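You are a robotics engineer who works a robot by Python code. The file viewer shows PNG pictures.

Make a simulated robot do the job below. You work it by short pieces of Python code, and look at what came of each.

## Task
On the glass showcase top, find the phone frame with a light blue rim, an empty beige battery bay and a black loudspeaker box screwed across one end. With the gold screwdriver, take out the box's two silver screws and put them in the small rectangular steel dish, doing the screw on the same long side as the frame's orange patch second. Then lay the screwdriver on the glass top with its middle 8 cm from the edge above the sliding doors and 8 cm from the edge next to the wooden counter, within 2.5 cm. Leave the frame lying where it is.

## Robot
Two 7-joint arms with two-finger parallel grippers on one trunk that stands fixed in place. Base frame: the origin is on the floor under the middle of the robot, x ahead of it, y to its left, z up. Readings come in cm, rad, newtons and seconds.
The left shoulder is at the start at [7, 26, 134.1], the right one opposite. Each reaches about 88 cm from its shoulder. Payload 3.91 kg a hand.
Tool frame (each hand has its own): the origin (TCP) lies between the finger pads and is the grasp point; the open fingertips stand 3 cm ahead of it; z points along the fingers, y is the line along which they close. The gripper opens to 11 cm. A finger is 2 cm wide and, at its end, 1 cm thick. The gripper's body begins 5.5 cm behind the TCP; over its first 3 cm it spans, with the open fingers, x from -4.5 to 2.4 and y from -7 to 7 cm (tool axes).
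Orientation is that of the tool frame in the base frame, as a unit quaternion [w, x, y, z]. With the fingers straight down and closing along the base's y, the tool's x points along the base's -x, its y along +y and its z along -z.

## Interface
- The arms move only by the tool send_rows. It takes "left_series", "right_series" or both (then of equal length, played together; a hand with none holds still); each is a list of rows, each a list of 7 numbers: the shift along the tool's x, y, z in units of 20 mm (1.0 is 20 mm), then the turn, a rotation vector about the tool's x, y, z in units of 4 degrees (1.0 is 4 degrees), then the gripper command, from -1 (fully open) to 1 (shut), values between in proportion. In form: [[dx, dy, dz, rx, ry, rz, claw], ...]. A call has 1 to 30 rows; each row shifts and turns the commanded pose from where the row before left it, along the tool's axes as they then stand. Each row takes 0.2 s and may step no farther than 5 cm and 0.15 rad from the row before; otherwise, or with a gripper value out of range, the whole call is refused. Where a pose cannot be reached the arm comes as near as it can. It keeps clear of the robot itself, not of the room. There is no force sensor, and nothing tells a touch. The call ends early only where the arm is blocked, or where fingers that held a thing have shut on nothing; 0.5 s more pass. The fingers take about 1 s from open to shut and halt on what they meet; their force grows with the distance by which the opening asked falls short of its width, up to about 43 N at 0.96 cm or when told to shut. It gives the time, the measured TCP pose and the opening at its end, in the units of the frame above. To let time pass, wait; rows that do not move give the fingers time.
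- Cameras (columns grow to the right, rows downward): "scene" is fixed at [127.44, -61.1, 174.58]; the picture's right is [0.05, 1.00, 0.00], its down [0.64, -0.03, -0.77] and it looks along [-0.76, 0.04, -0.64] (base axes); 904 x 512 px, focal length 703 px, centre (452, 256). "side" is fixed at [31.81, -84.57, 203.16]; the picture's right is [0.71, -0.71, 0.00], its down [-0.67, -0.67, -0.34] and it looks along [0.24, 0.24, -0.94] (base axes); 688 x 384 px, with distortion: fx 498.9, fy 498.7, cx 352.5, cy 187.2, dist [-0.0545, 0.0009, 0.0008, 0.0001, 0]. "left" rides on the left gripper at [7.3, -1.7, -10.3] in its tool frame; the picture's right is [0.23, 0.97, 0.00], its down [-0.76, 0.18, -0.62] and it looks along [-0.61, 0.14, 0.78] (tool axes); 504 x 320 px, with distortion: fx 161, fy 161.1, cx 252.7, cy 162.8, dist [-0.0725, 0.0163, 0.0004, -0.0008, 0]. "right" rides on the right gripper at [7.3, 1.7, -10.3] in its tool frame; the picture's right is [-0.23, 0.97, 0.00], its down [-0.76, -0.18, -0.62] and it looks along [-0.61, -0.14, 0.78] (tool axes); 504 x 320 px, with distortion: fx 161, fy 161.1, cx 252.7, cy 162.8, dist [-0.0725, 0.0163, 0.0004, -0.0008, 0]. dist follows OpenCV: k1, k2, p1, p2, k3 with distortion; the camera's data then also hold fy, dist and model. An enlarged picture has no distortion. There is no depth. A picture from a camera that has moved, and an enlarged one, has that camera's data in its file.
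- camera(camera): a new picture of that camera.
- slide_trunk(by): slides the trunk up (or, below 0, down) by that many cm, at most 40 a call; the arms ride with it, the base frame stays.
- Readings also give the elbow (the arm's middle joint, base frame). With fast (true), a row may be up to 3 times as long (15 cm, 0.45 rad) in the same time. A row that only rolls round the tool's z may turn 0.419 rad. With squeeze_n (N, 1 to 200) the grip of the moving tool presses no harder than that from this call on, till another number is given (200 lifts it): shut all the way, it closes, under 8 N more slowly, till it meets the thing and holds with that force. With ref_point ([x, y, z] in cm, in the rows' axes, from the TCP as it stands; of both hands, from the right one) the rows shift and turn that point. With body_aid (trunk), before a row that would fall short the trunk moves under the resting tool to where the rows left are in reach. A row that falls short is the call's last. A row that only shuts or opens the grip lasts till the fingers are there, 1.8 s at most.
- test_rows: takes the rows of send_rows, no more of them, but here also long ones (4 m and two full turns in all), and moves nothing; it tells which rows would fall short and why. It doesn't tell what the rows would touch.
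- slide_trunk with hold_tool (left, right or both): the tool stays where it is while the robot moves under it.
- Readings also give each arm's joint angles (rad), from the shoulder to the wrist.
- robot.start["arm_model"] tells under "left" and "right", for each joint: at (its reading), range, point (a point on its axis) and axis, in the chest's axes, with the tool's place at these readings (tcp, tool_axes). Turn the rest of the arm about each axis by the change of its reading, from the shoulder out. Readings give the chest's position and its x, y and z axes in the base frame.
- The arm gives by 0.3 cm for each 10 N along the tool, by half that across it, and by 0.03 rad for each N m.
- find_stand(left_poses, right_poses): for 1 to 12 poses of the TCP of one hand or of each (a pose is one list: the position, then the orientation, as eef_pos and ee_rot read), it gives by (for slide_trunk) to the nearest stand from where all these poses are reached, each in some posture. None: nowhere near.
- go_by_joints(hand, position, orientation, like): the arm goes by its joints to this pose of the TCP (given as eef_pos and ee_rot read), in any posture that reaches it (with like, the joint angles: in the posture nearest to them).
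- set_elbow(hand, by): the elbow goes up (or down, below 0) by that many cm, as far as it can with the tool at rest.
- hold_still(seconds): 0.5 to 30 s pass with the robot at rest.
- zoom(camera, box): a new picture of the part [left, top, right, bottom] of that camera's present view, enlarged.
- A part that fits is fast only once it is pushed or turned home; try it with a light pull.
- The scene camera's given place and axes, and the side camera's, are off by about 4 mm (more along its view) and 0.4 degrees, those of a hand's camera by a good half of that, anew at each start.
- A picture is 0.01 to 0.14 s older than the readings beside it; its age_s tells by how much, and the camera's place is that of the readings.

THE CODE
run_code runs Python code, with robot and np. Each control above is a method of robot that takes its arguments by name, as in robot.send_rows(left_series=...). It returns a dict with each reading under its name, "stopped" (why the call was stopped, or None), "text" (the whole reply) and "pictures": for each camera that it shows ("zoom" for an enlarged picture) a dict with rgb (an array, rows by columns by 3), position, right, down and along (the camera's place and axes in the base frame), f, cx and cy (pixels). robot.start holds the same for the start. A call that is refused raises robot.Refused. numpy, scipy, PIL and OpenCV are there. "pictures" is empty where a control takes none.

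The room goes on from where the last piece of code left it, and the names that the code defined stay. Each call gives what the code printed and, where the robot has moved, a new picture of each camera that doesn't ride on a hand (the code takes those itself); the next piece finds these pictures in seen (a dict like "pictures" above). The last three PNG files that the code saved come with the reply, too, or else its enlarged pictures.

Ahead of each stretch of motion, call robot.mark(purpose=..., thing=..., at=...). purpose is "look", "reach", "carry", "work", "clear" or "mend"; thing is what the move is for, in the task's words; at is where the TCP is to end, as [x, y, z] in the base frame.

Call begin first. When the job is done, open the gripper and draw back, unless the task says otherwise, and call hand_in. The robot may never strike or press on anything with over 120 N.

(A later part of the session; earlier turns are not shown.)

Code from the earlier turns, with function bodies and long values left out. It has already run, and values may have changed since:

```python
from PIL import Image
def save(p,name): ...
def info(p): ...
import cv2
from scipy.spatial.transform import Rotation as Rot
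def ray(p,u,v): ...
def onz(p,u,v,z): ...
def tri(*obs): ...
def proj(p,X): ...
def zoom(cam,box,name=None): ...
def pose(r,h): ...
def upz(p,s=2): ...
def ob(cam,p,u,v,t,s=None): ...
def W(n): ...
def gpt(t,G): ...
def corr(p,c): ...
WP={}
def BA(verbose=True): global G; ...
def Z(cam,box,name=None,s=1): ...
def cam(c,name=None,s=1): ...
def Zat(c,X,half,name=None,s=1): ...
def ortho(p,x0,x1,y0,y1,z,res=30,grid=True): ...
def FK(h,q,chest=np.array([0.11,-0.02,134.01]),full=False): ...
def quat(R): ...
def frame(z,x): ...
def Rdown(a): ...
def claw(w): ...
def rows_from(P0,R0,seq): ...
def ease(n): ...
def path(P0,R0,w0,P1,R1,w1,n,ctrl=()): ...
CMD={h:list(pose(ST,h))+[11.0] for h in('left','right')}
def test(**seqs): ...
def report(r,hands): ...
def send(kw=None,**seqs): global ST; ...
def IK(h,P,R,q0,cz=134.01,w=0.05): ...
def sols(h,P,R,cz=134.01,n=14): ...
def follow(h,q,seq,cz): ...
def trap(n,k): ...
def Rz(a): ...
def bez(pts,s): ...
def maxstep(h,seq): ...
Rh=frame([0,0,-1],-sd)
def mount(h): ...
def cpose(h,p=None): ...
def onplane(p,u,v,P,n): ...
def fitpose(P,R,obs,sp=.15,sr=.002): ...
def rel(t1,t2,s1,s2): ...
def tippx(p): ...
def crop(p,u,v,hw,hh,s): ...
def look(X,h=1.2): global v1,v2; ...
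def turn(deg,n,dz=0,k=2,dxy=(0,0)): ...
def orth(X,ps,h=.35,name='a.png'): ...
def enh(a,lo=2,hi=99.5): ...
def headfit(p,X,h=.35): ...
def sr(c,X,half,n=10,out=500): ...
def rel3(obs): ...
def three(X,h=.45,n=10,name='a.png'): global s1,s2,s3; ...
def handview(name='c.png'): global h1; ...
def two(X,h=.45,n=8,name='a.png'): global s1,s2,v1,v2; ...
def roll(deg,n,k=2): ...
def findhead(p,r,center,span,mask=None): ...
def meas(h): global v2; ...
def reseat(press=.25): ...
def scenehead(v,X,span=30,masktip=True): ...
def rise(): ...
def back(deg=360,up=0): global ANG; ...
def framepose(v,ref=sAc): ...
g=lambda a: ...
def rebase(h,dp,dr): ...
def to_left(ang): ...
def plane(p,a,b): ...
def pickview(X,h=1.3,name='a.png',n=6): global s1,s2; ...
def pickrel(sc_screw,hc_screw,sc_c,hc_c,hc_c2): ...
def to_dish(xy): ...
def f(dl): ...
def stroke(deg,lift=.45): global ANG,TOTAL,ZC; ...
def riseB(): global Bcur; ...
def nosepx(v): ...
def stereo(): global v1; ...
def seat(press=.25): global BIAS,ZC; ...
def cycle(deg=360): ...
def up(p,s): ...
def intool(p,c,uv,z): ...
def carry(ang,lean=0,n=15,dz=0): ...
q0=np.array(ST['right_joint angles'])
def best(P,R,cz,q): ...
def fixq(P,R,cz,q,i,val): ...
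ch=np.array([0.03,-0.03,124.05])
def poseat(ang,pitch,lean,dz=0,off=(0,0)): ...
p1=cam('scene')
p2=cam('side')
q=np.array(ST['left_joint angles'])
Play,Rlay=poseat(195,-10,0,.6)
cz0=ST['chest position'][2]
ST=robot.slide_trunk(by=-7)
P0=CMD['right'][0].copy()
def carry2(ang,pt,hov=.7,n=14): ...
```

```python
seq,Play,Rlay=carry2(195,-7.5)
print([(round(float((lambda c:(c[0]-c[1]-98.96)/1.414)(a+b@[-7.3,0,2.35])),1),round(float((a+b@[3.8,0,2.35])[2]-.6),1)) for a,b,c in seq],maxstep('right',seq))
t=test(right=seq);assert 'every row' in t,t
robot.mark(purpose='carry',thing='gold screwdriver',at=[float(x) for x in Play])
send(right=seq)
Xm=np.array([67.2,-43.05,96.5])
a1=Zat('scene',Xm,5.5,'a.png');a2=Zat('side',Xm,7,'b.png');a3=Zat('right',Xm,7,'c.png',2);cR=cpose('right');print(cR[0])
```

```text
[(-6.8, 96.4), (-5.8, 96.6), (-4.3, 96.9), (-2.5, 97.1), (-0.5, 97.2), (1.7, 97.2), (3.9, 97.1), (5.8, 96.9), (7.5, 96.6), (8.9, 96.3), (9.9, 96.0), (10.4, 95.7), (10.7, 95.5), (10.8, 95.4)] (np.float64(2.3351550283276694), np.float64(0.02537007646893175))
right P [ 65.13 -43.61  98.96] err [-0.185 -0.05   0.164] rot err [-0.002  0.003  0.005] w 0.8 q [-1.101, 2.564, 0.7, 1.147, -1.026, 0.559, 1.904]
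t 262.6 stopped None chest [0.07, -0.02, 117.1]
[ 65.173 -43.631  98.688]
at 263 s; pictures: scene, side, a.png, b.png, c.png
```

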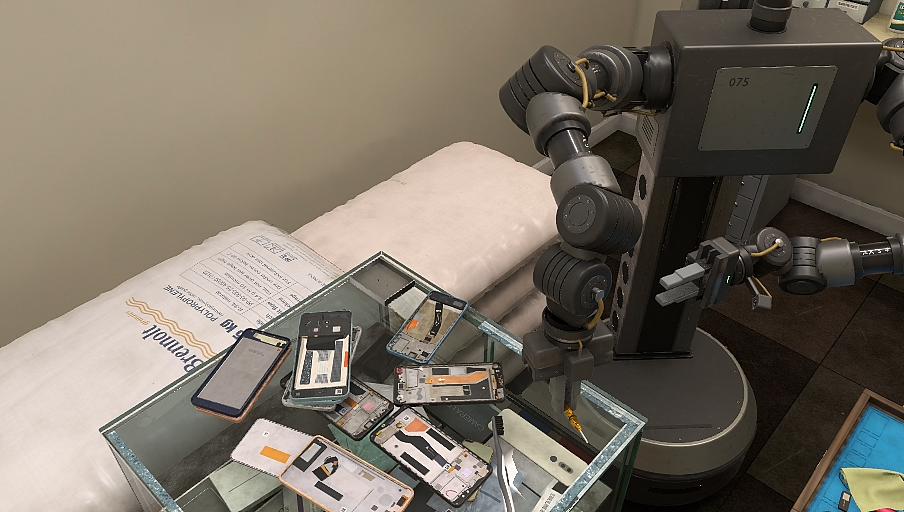

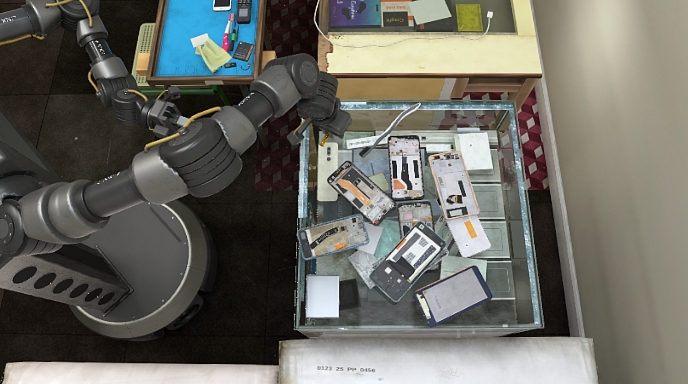

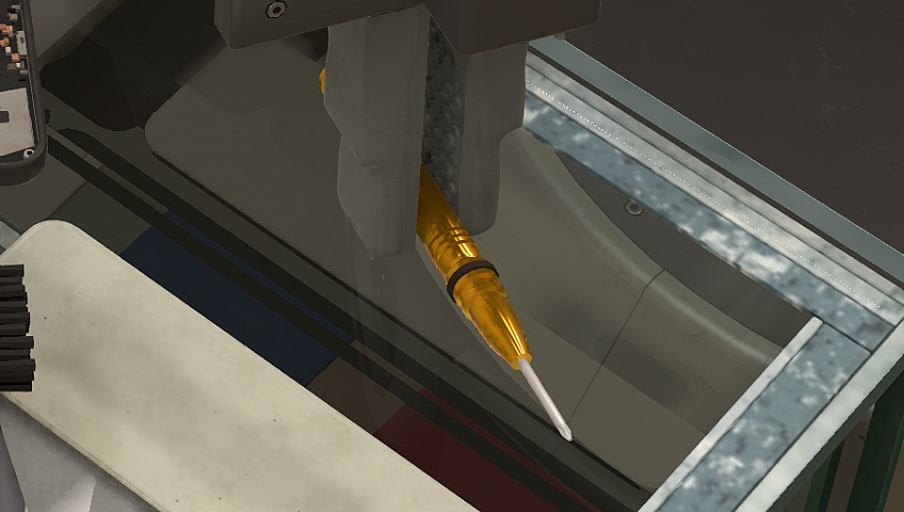

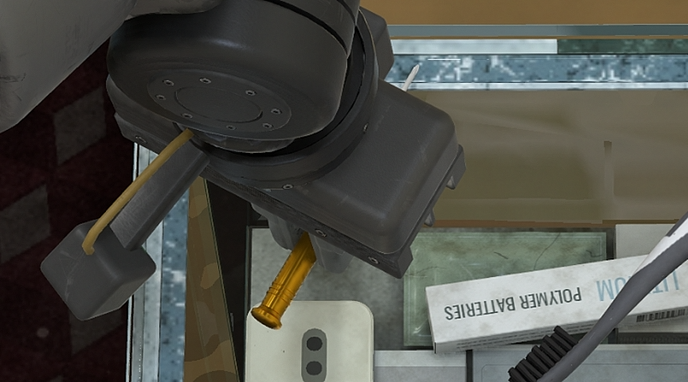

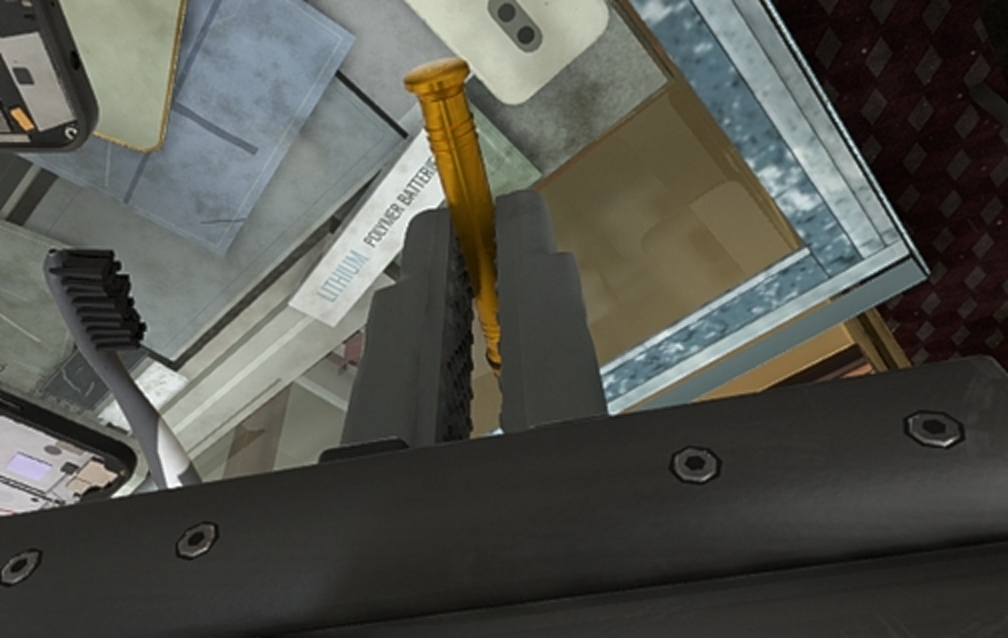

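```python
tp_,e=tri((a1,570,440),(a2,418,65));print(tp_,e)
bt,e=tri((a1,341,82),(a2,266,316),(a3,436,72));print(bt,e,np.linalg.norm(bt-tp_))
def edges(X):
    d=(X-WP['c2'])[:2];return d@np.array([1,-1])/2**.5,d@np.array([-1,-1])/2**.5
print(edges((bt+tp_)/2))
for X in(bt,tp_):print(cR[1].T@(X-cR[0]))
print('cap dia',64*((bt-a3['position'])@a3['along'])/a3['f'],33*((bt-a2['position'])@a2['along'])/a2['f'])
```

```text
[ 72.53  -41.591  97.332] [0.00874163965094855, 0.008741639650958104]
[ 61.794 -44.498  95.847] [0.08868899712855652, 0.13488385138380782, 0.07957080820141915] 11.221533080661011
(np.float64(7.947066101961261), np.float64(8.034412490114603))
[3.82  0.045 2.376]
[-7.401  0.051  2.312]
cap dia 1.1563906082125563 1.205242005018943
at 263 s; pictures: none, as the robot has not moved
```

```python
P0,R0,_=CMD['right'];capT=np.array([3.82,0,2.35])
R1=Rdown(195)@Rot.from_rotvec([0,np.radians(-6),0]).as_matrix()
P1=P0+R0@capT-[0,0,.56]-R1@capT
seq=path(P0,R0,0,P1,R1,0,4);t=test(right=seq);assert 'every row' in t,t
send(right=seq)
a1=Zat('scene',Xm,5.5,'a.png');a2=Zat('side',Xm,7,'b.png');a3=Zat('right',Xm,7,'c.png',2);cR=cpose('right');print(cR[0],cR[0]+cR[1]@capT)
```

```text
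right P [ 65.31 -43.56  98.3 ] err [-0.075 -0.018  0.156] rot err [ 0.    -0.002  0.003] w 0.8 q [-1.159, 2.56, 0.81, 1.082, -1.14, 0.518, 1.822]
t 263.8 stopped None chest [0.05, 0.01, 117.07]
[ 65.179 -43.687  98.176] [ 61.751 -44.617  95.437]
at 264 s; pictures: scene, side, a.png, b.png, c.png
```

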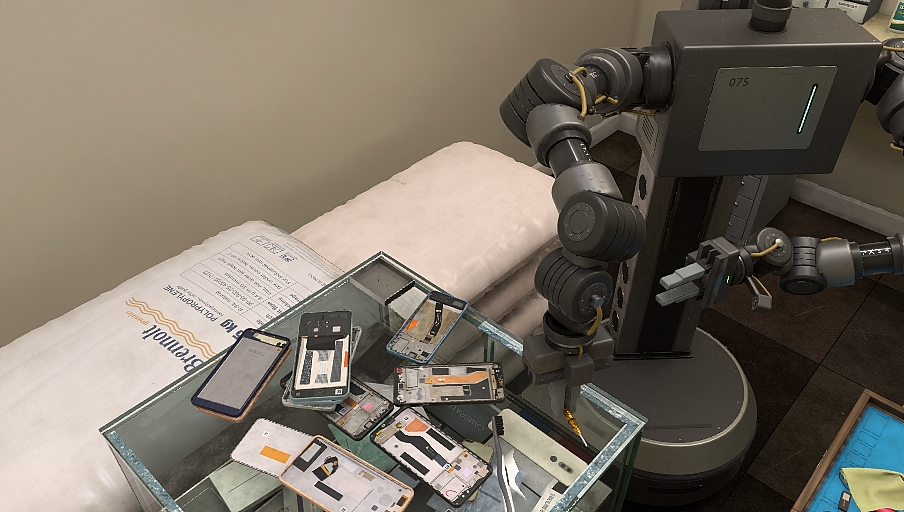

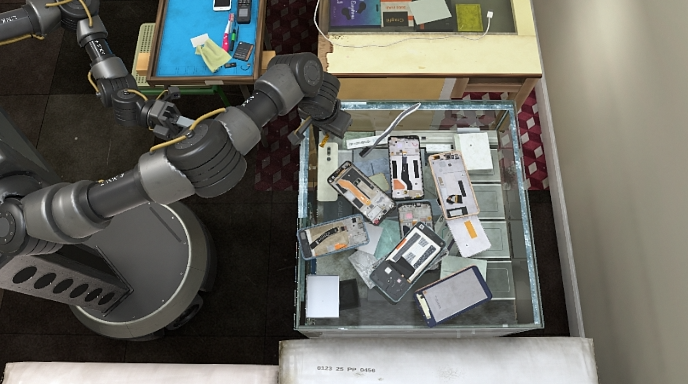

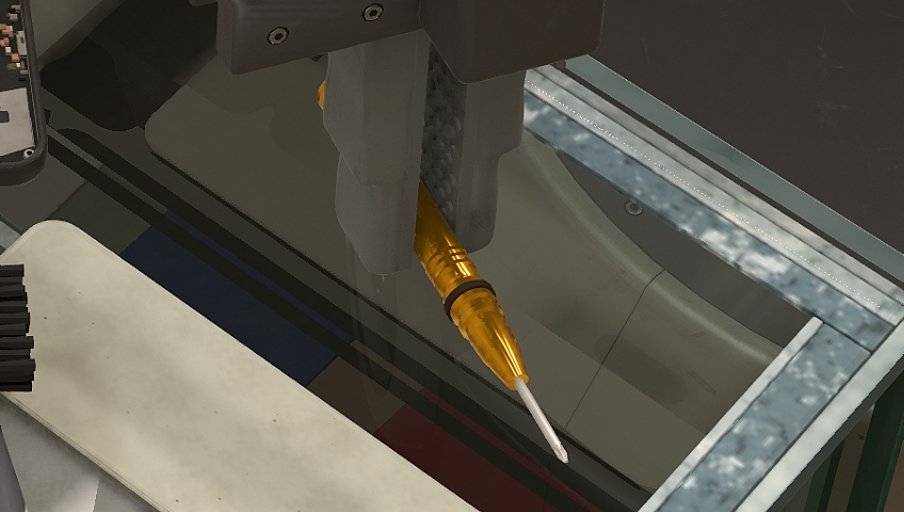

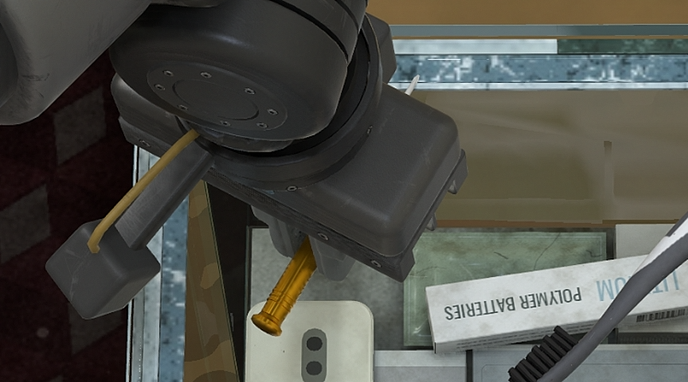

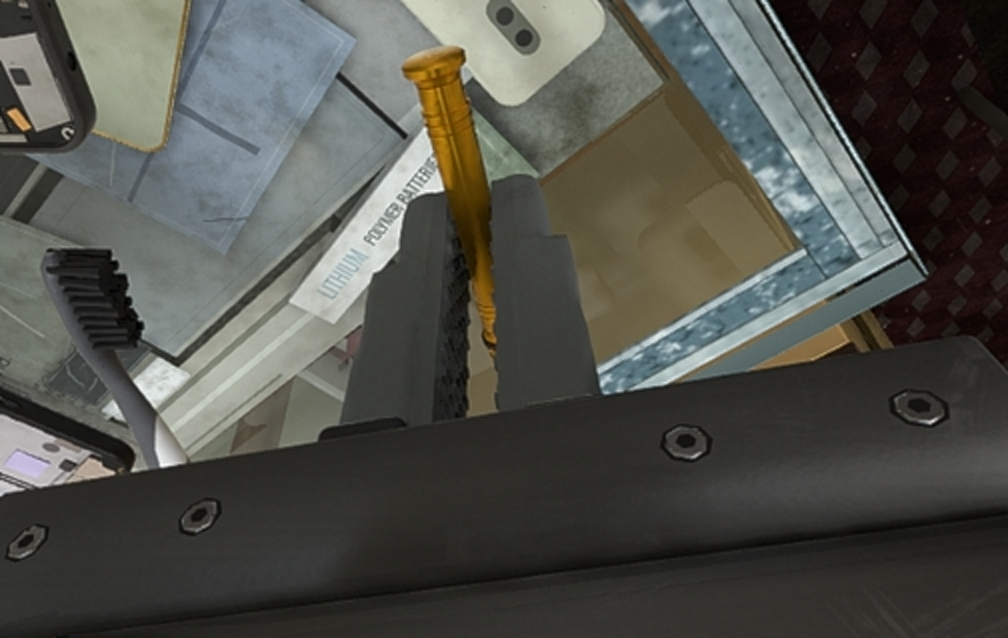

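```python
tp_,e=tri((a1,567,463),(a2,418,75));print(tp_,e)
bt,e=tri((a1,339,97),(a2,266,324),(a3,434,60));print(bt,e,np.linalg.norm(bt-tp_),edges((bt+tp_)/2))
s1=sr('scene',cR[0]+cR[1]@[0,0,3],2.5,8,700);s2=sr('right',bt,1.6,8,700)
Image.fromarray(np.hstack([enh(s1['rgb'],1,90),enh(s2['rgb'],1,99)])).save('a.png')
```

```text
[ 72.535 -41.562  96.542] [0.002309646275760692, 0.0023096462757625147]
[ 61.763 -44.526  95.306] [0.06253740226986136, 0.12064450897760944, 0.07611535015346522] 11.240302318670544 (np.float64(7.937203068669671), np.float64(8.043065445438483))
at 264 s; pictures: a.png
```

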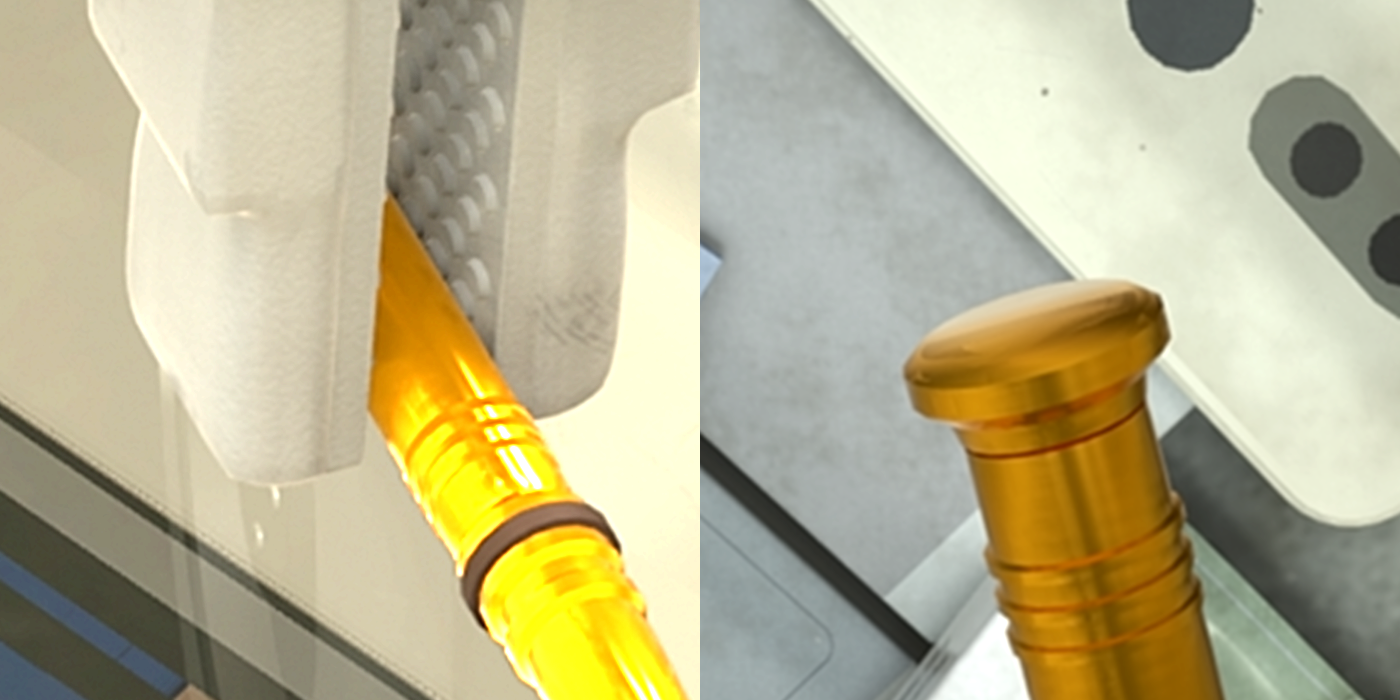

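```python
P0,R0,_=CMD['right'];P1=P0-[0,0,.1]
robot.mark(purpose='clear',thing='gold screwdriver',at=[52.,-47.,111.])
send(right=[(P1,R0,0),(P1,R0,1.3),(P1,R0,1.3),(P1,R0,1.3)])
a1=Zat('scene',Xm-[0,0,1],5.5,'a.png');a2=Zat('side',Xm,7,'b.png');a3=Zat('right',Xm,7,'c.png',2);cR=cpose('right');print(cR[0])
```

```text
right P [ 65.15 -43.52  98.18] err [-0.235  0.022  0.136] rot err [-0.001 -0.002  0.001] w 1.29 q [-1.162, 2.56, 0.808, 1.08, -1.136, 0.518, 1.822]
t 265.3 stopped None chest [0.06, -0.01, 117.06]
[ 65.142 -43.658  97.998]
at 265 s; pictures: scene, side, a.png, b.png, c.png
```

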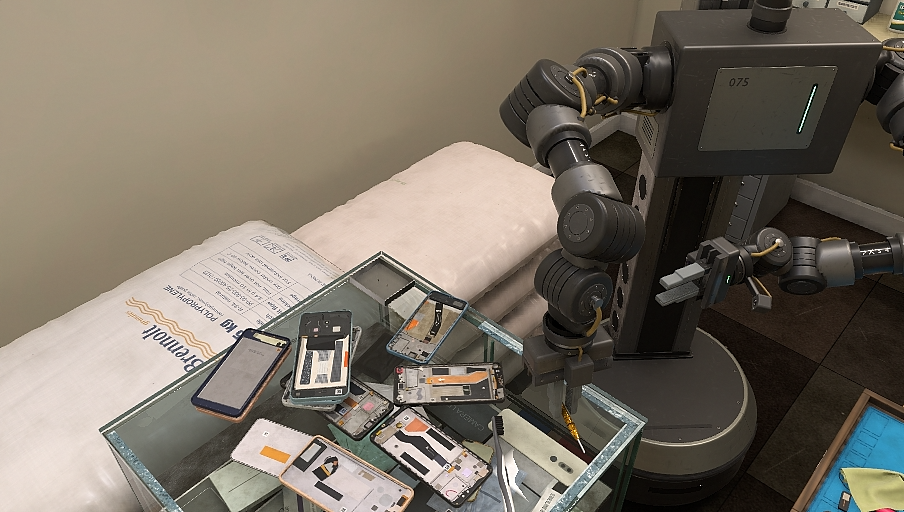

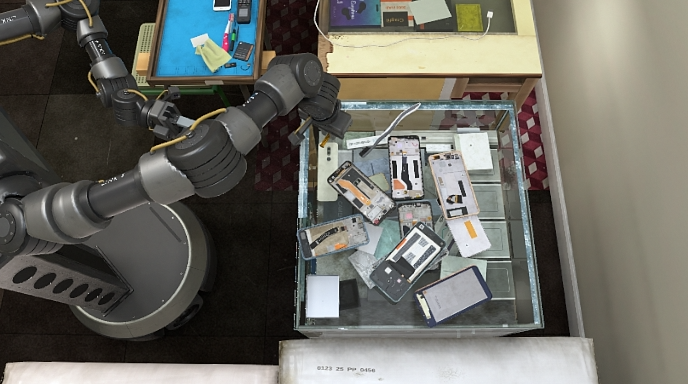

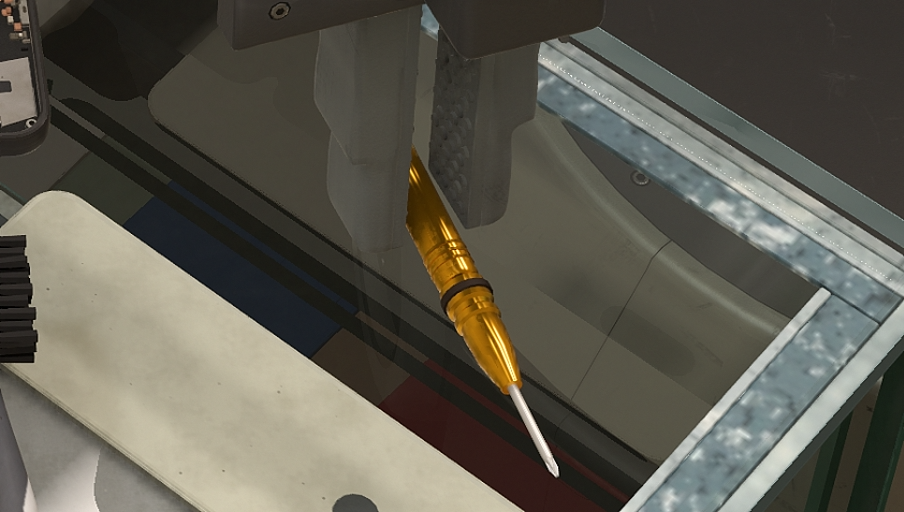

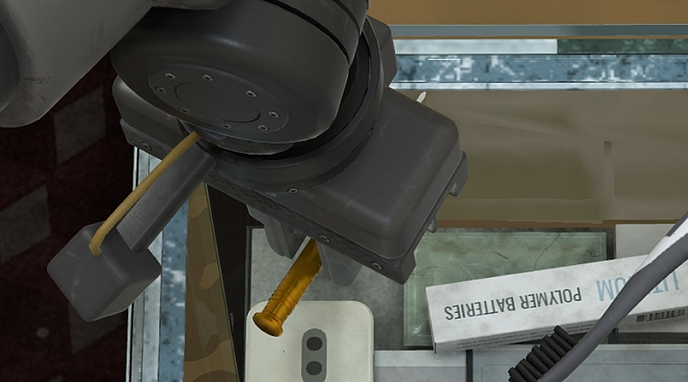

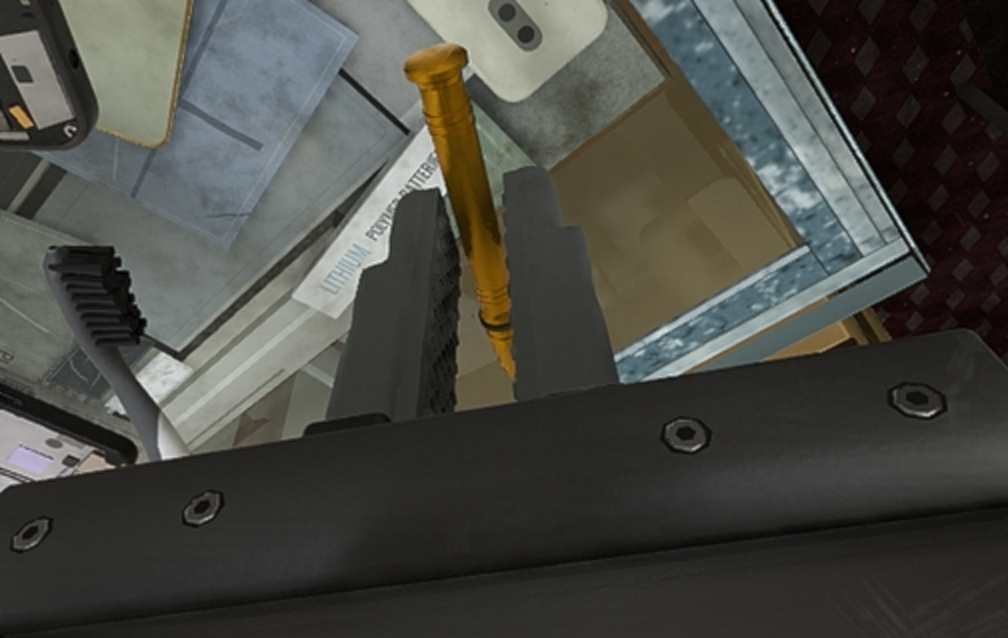

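```python
P0,R0,_=CMD['right'];Pe=np.array([52.,-45.,109.]);bk=Rdown(195)[:,0]
Re=Rdown(195)@Rot.from_rotvec([0,np.radians(-20),0]).as_matrix()
st=[(P0+[0,0,.15],R0,2.6),(P0+[0,0,.7]+bk*.1,R0,3.2)];E=st[-1][0];n=10;rv=Rot.from_matrix(R0.T@Re).as_rotvec()
ss=[.5*(1-(1-(i+1)/n)**1.7)+.5*e for i,e in enumerate(ease(n))]
seq=st+[(bez([E,E+[0,0,5]+bk*1.5,Pe],s),R0@Rot.from_rotvec(rv*s).as_matrix(),min(6,3.2+6*s)) for s in ss]
t=test(right=seq);print(t,maxstep('right',seq));assert 'every row' in t
robot.mark(purpose='clear',thing='gold screwdriver',at=[float(x) for x in Pe])
send(right=seq)
Xm=np.array([67.2,-43.05,95.3])
a1=Zat('scene',Xm,8,'a.png');a2=Zat('side',Xm,10,'b.png',2);a3=Zat('side',np.array([41,-64,95.3]),11,'c.png',2)
```

```text
every row is in reach (np.float64(2.3269919193688664), np.float64(0.03131518613147282))
right P [ 51.81 -45.   109.16] err [-0.19  0.    0.16] rot err [ 0.001 -0.002  0.001] w 6.0 q [-0.637, 2.105, 0.819, 1.857, -1.211, 0.279, 2.082]
t 268.1 stopped None chest [0.07, 0.13, 117.01]
at 268 s; pictures: scene, side, a.png, b.png, c.png
```

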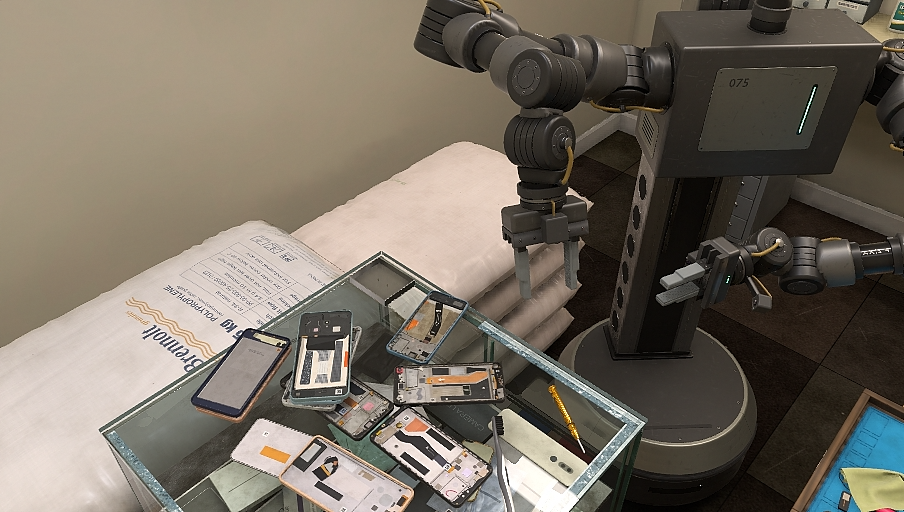

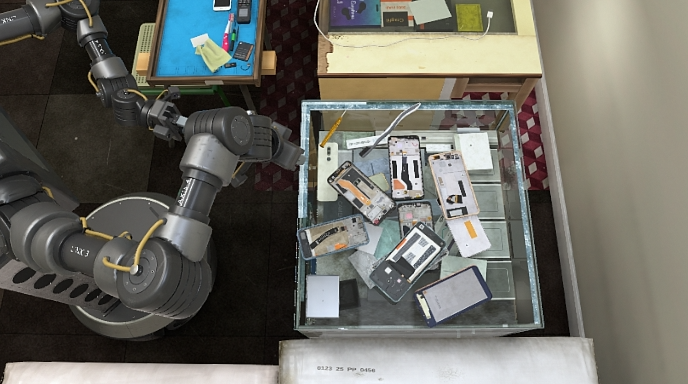

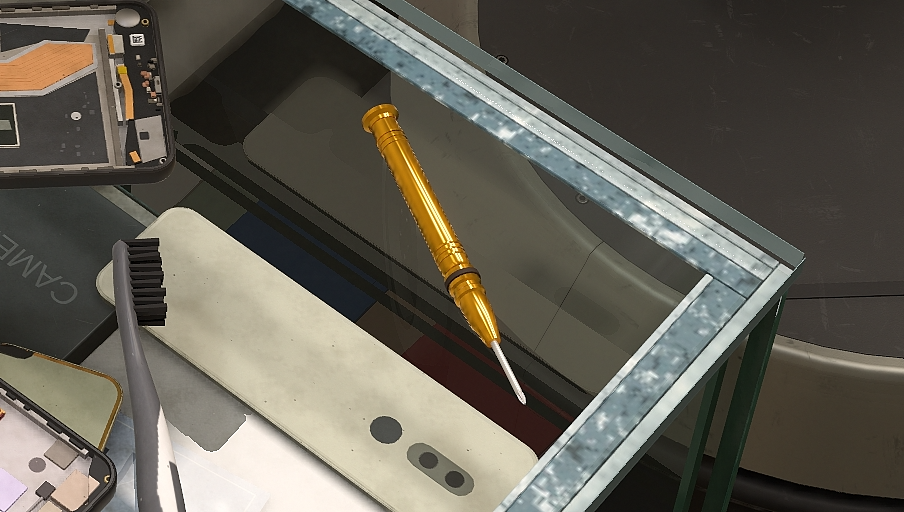

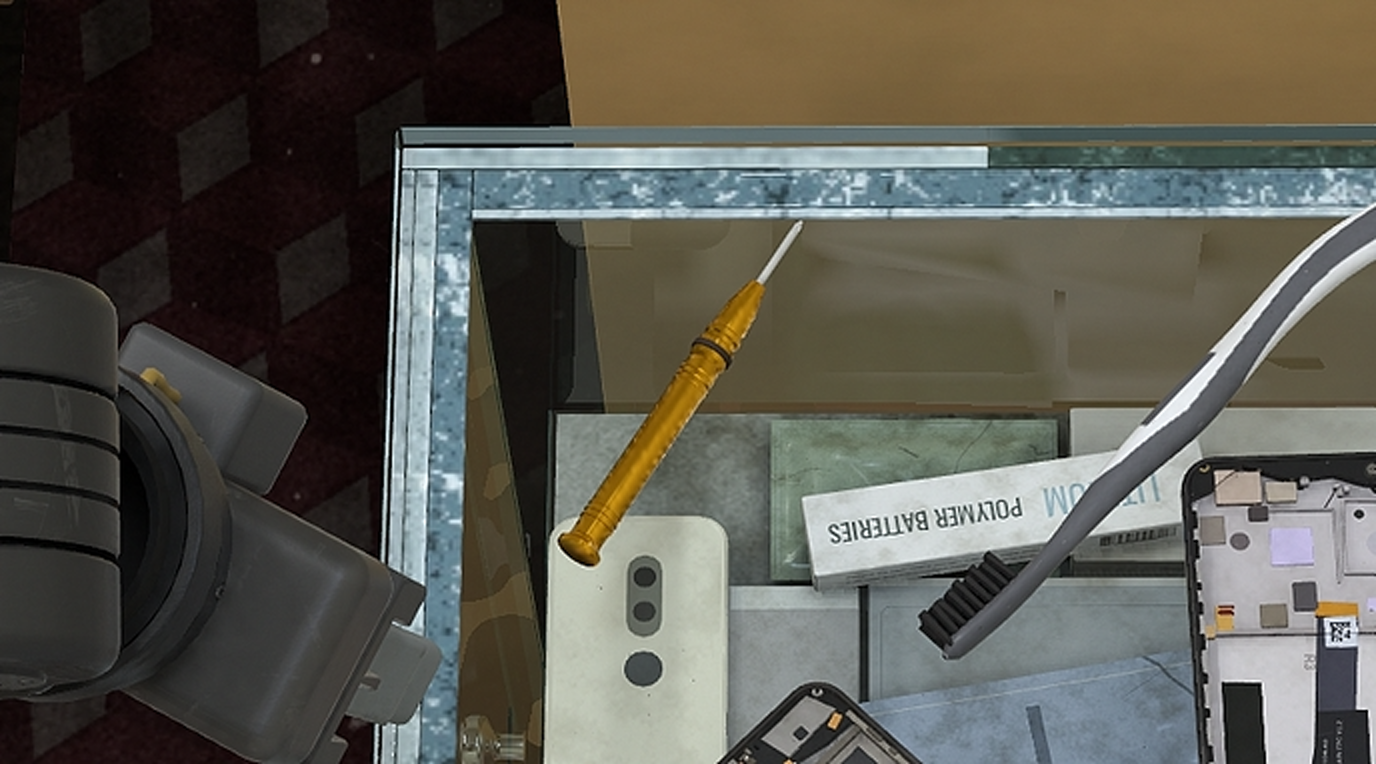

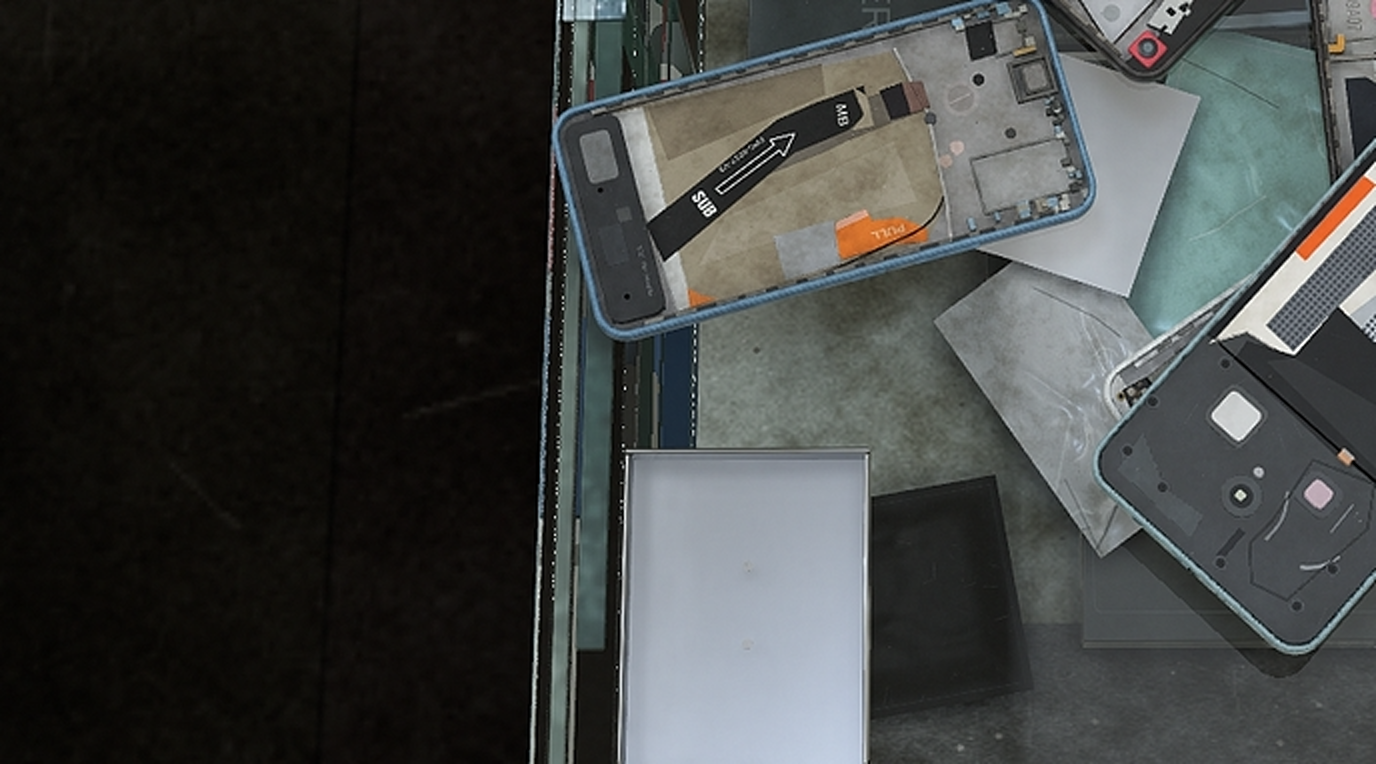

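```python
tp_,e=tri((a1,524,404),(a2,801,221));bt,e2=tri((a1,379,116),(a2,577,552));cc,e3=tri((a1,805,254),(a2,400,127))
print(tp_,bt,cc,e,e2,e3,'edges',edges((bt+tp_)/2))
print('holes now',onz(a3,600,190,95.52),onz(a3,626,297,95.52),'at start',WP['A'],WP['B'])
print('dot now',onz(a3,1010,133,95.16),WP['dot'],'dish corners',onz(a3,626,450,96.19),WP['dTL'],onz(a3,870,451,96.19),WP['dTR'])
Xd=np.array([37.6,-69.8,95.1])
s1=sr('scene',Xd,3.2,6,650);s2=sr('side',Xd,2.2,6,650)
Image.fromarray(np.hstack([g(s1['rgb']),enh(s2['rgb'],.05,99.95)])).save('a.png')
st0=robot.start['pictures']
im0=st0['side']['rgb'][80:345,280:560];im1=robot.camera(camera='side')['pictures']['side']['rgb'][80:345,280:560]
Image.fromarray(cv2.resize(np.hstack([im0,im1]),None,fx=2.5,fy=2.5,interpolation=cv2.INTER_CUBIC)).save('b.png')
```

```text
[ 72.673 -41.767  95.331] [ 61.705 -44.524  95.478] [ 67.245 -31.851  94.888] [0.026364228106002776, 0.026364228106007935] [0.015106598356220935, 0.015106598356229586] [0.0006765515340189025, 0.0006765515340170985] edges (np.float64(8.037426994667271), np.float64(8.086763198341108))
holes now [ 43.009 -58.079  95.52 ] [ 41.348 -60.947  95.52 ] at start [ 42.83  -58.325  95.558] [ 41.189 -61.182  95.559]
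dot now [ 52.82  -65.386  95.16 ] [ 52.608 -65.754  95.161] dish corners [ 38.237 -64.317  96.19 ] [ 38.205 -64.327  96.183] [ 43.13  -69.294  96.19 ] [ 43.061 -69.251  96.192]
at 268 s; pictures: a.png, b.png
```

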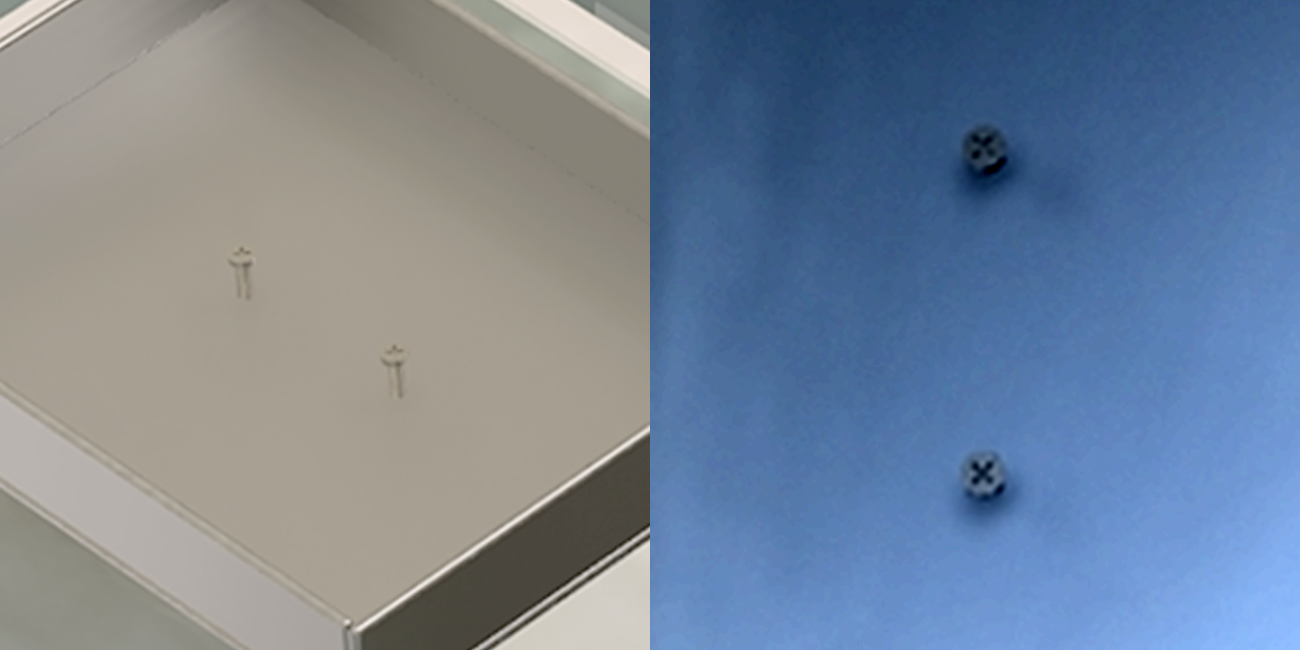

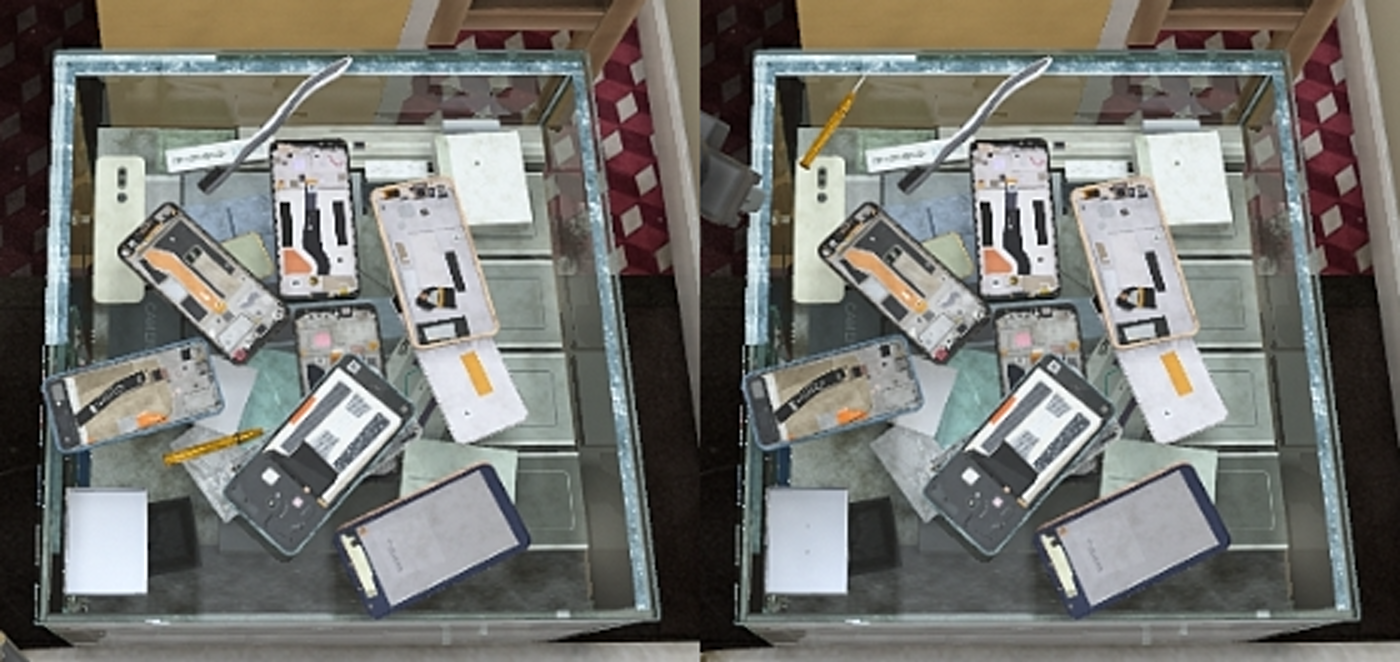

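Request:
hand_in()

```text
Handed in.
```

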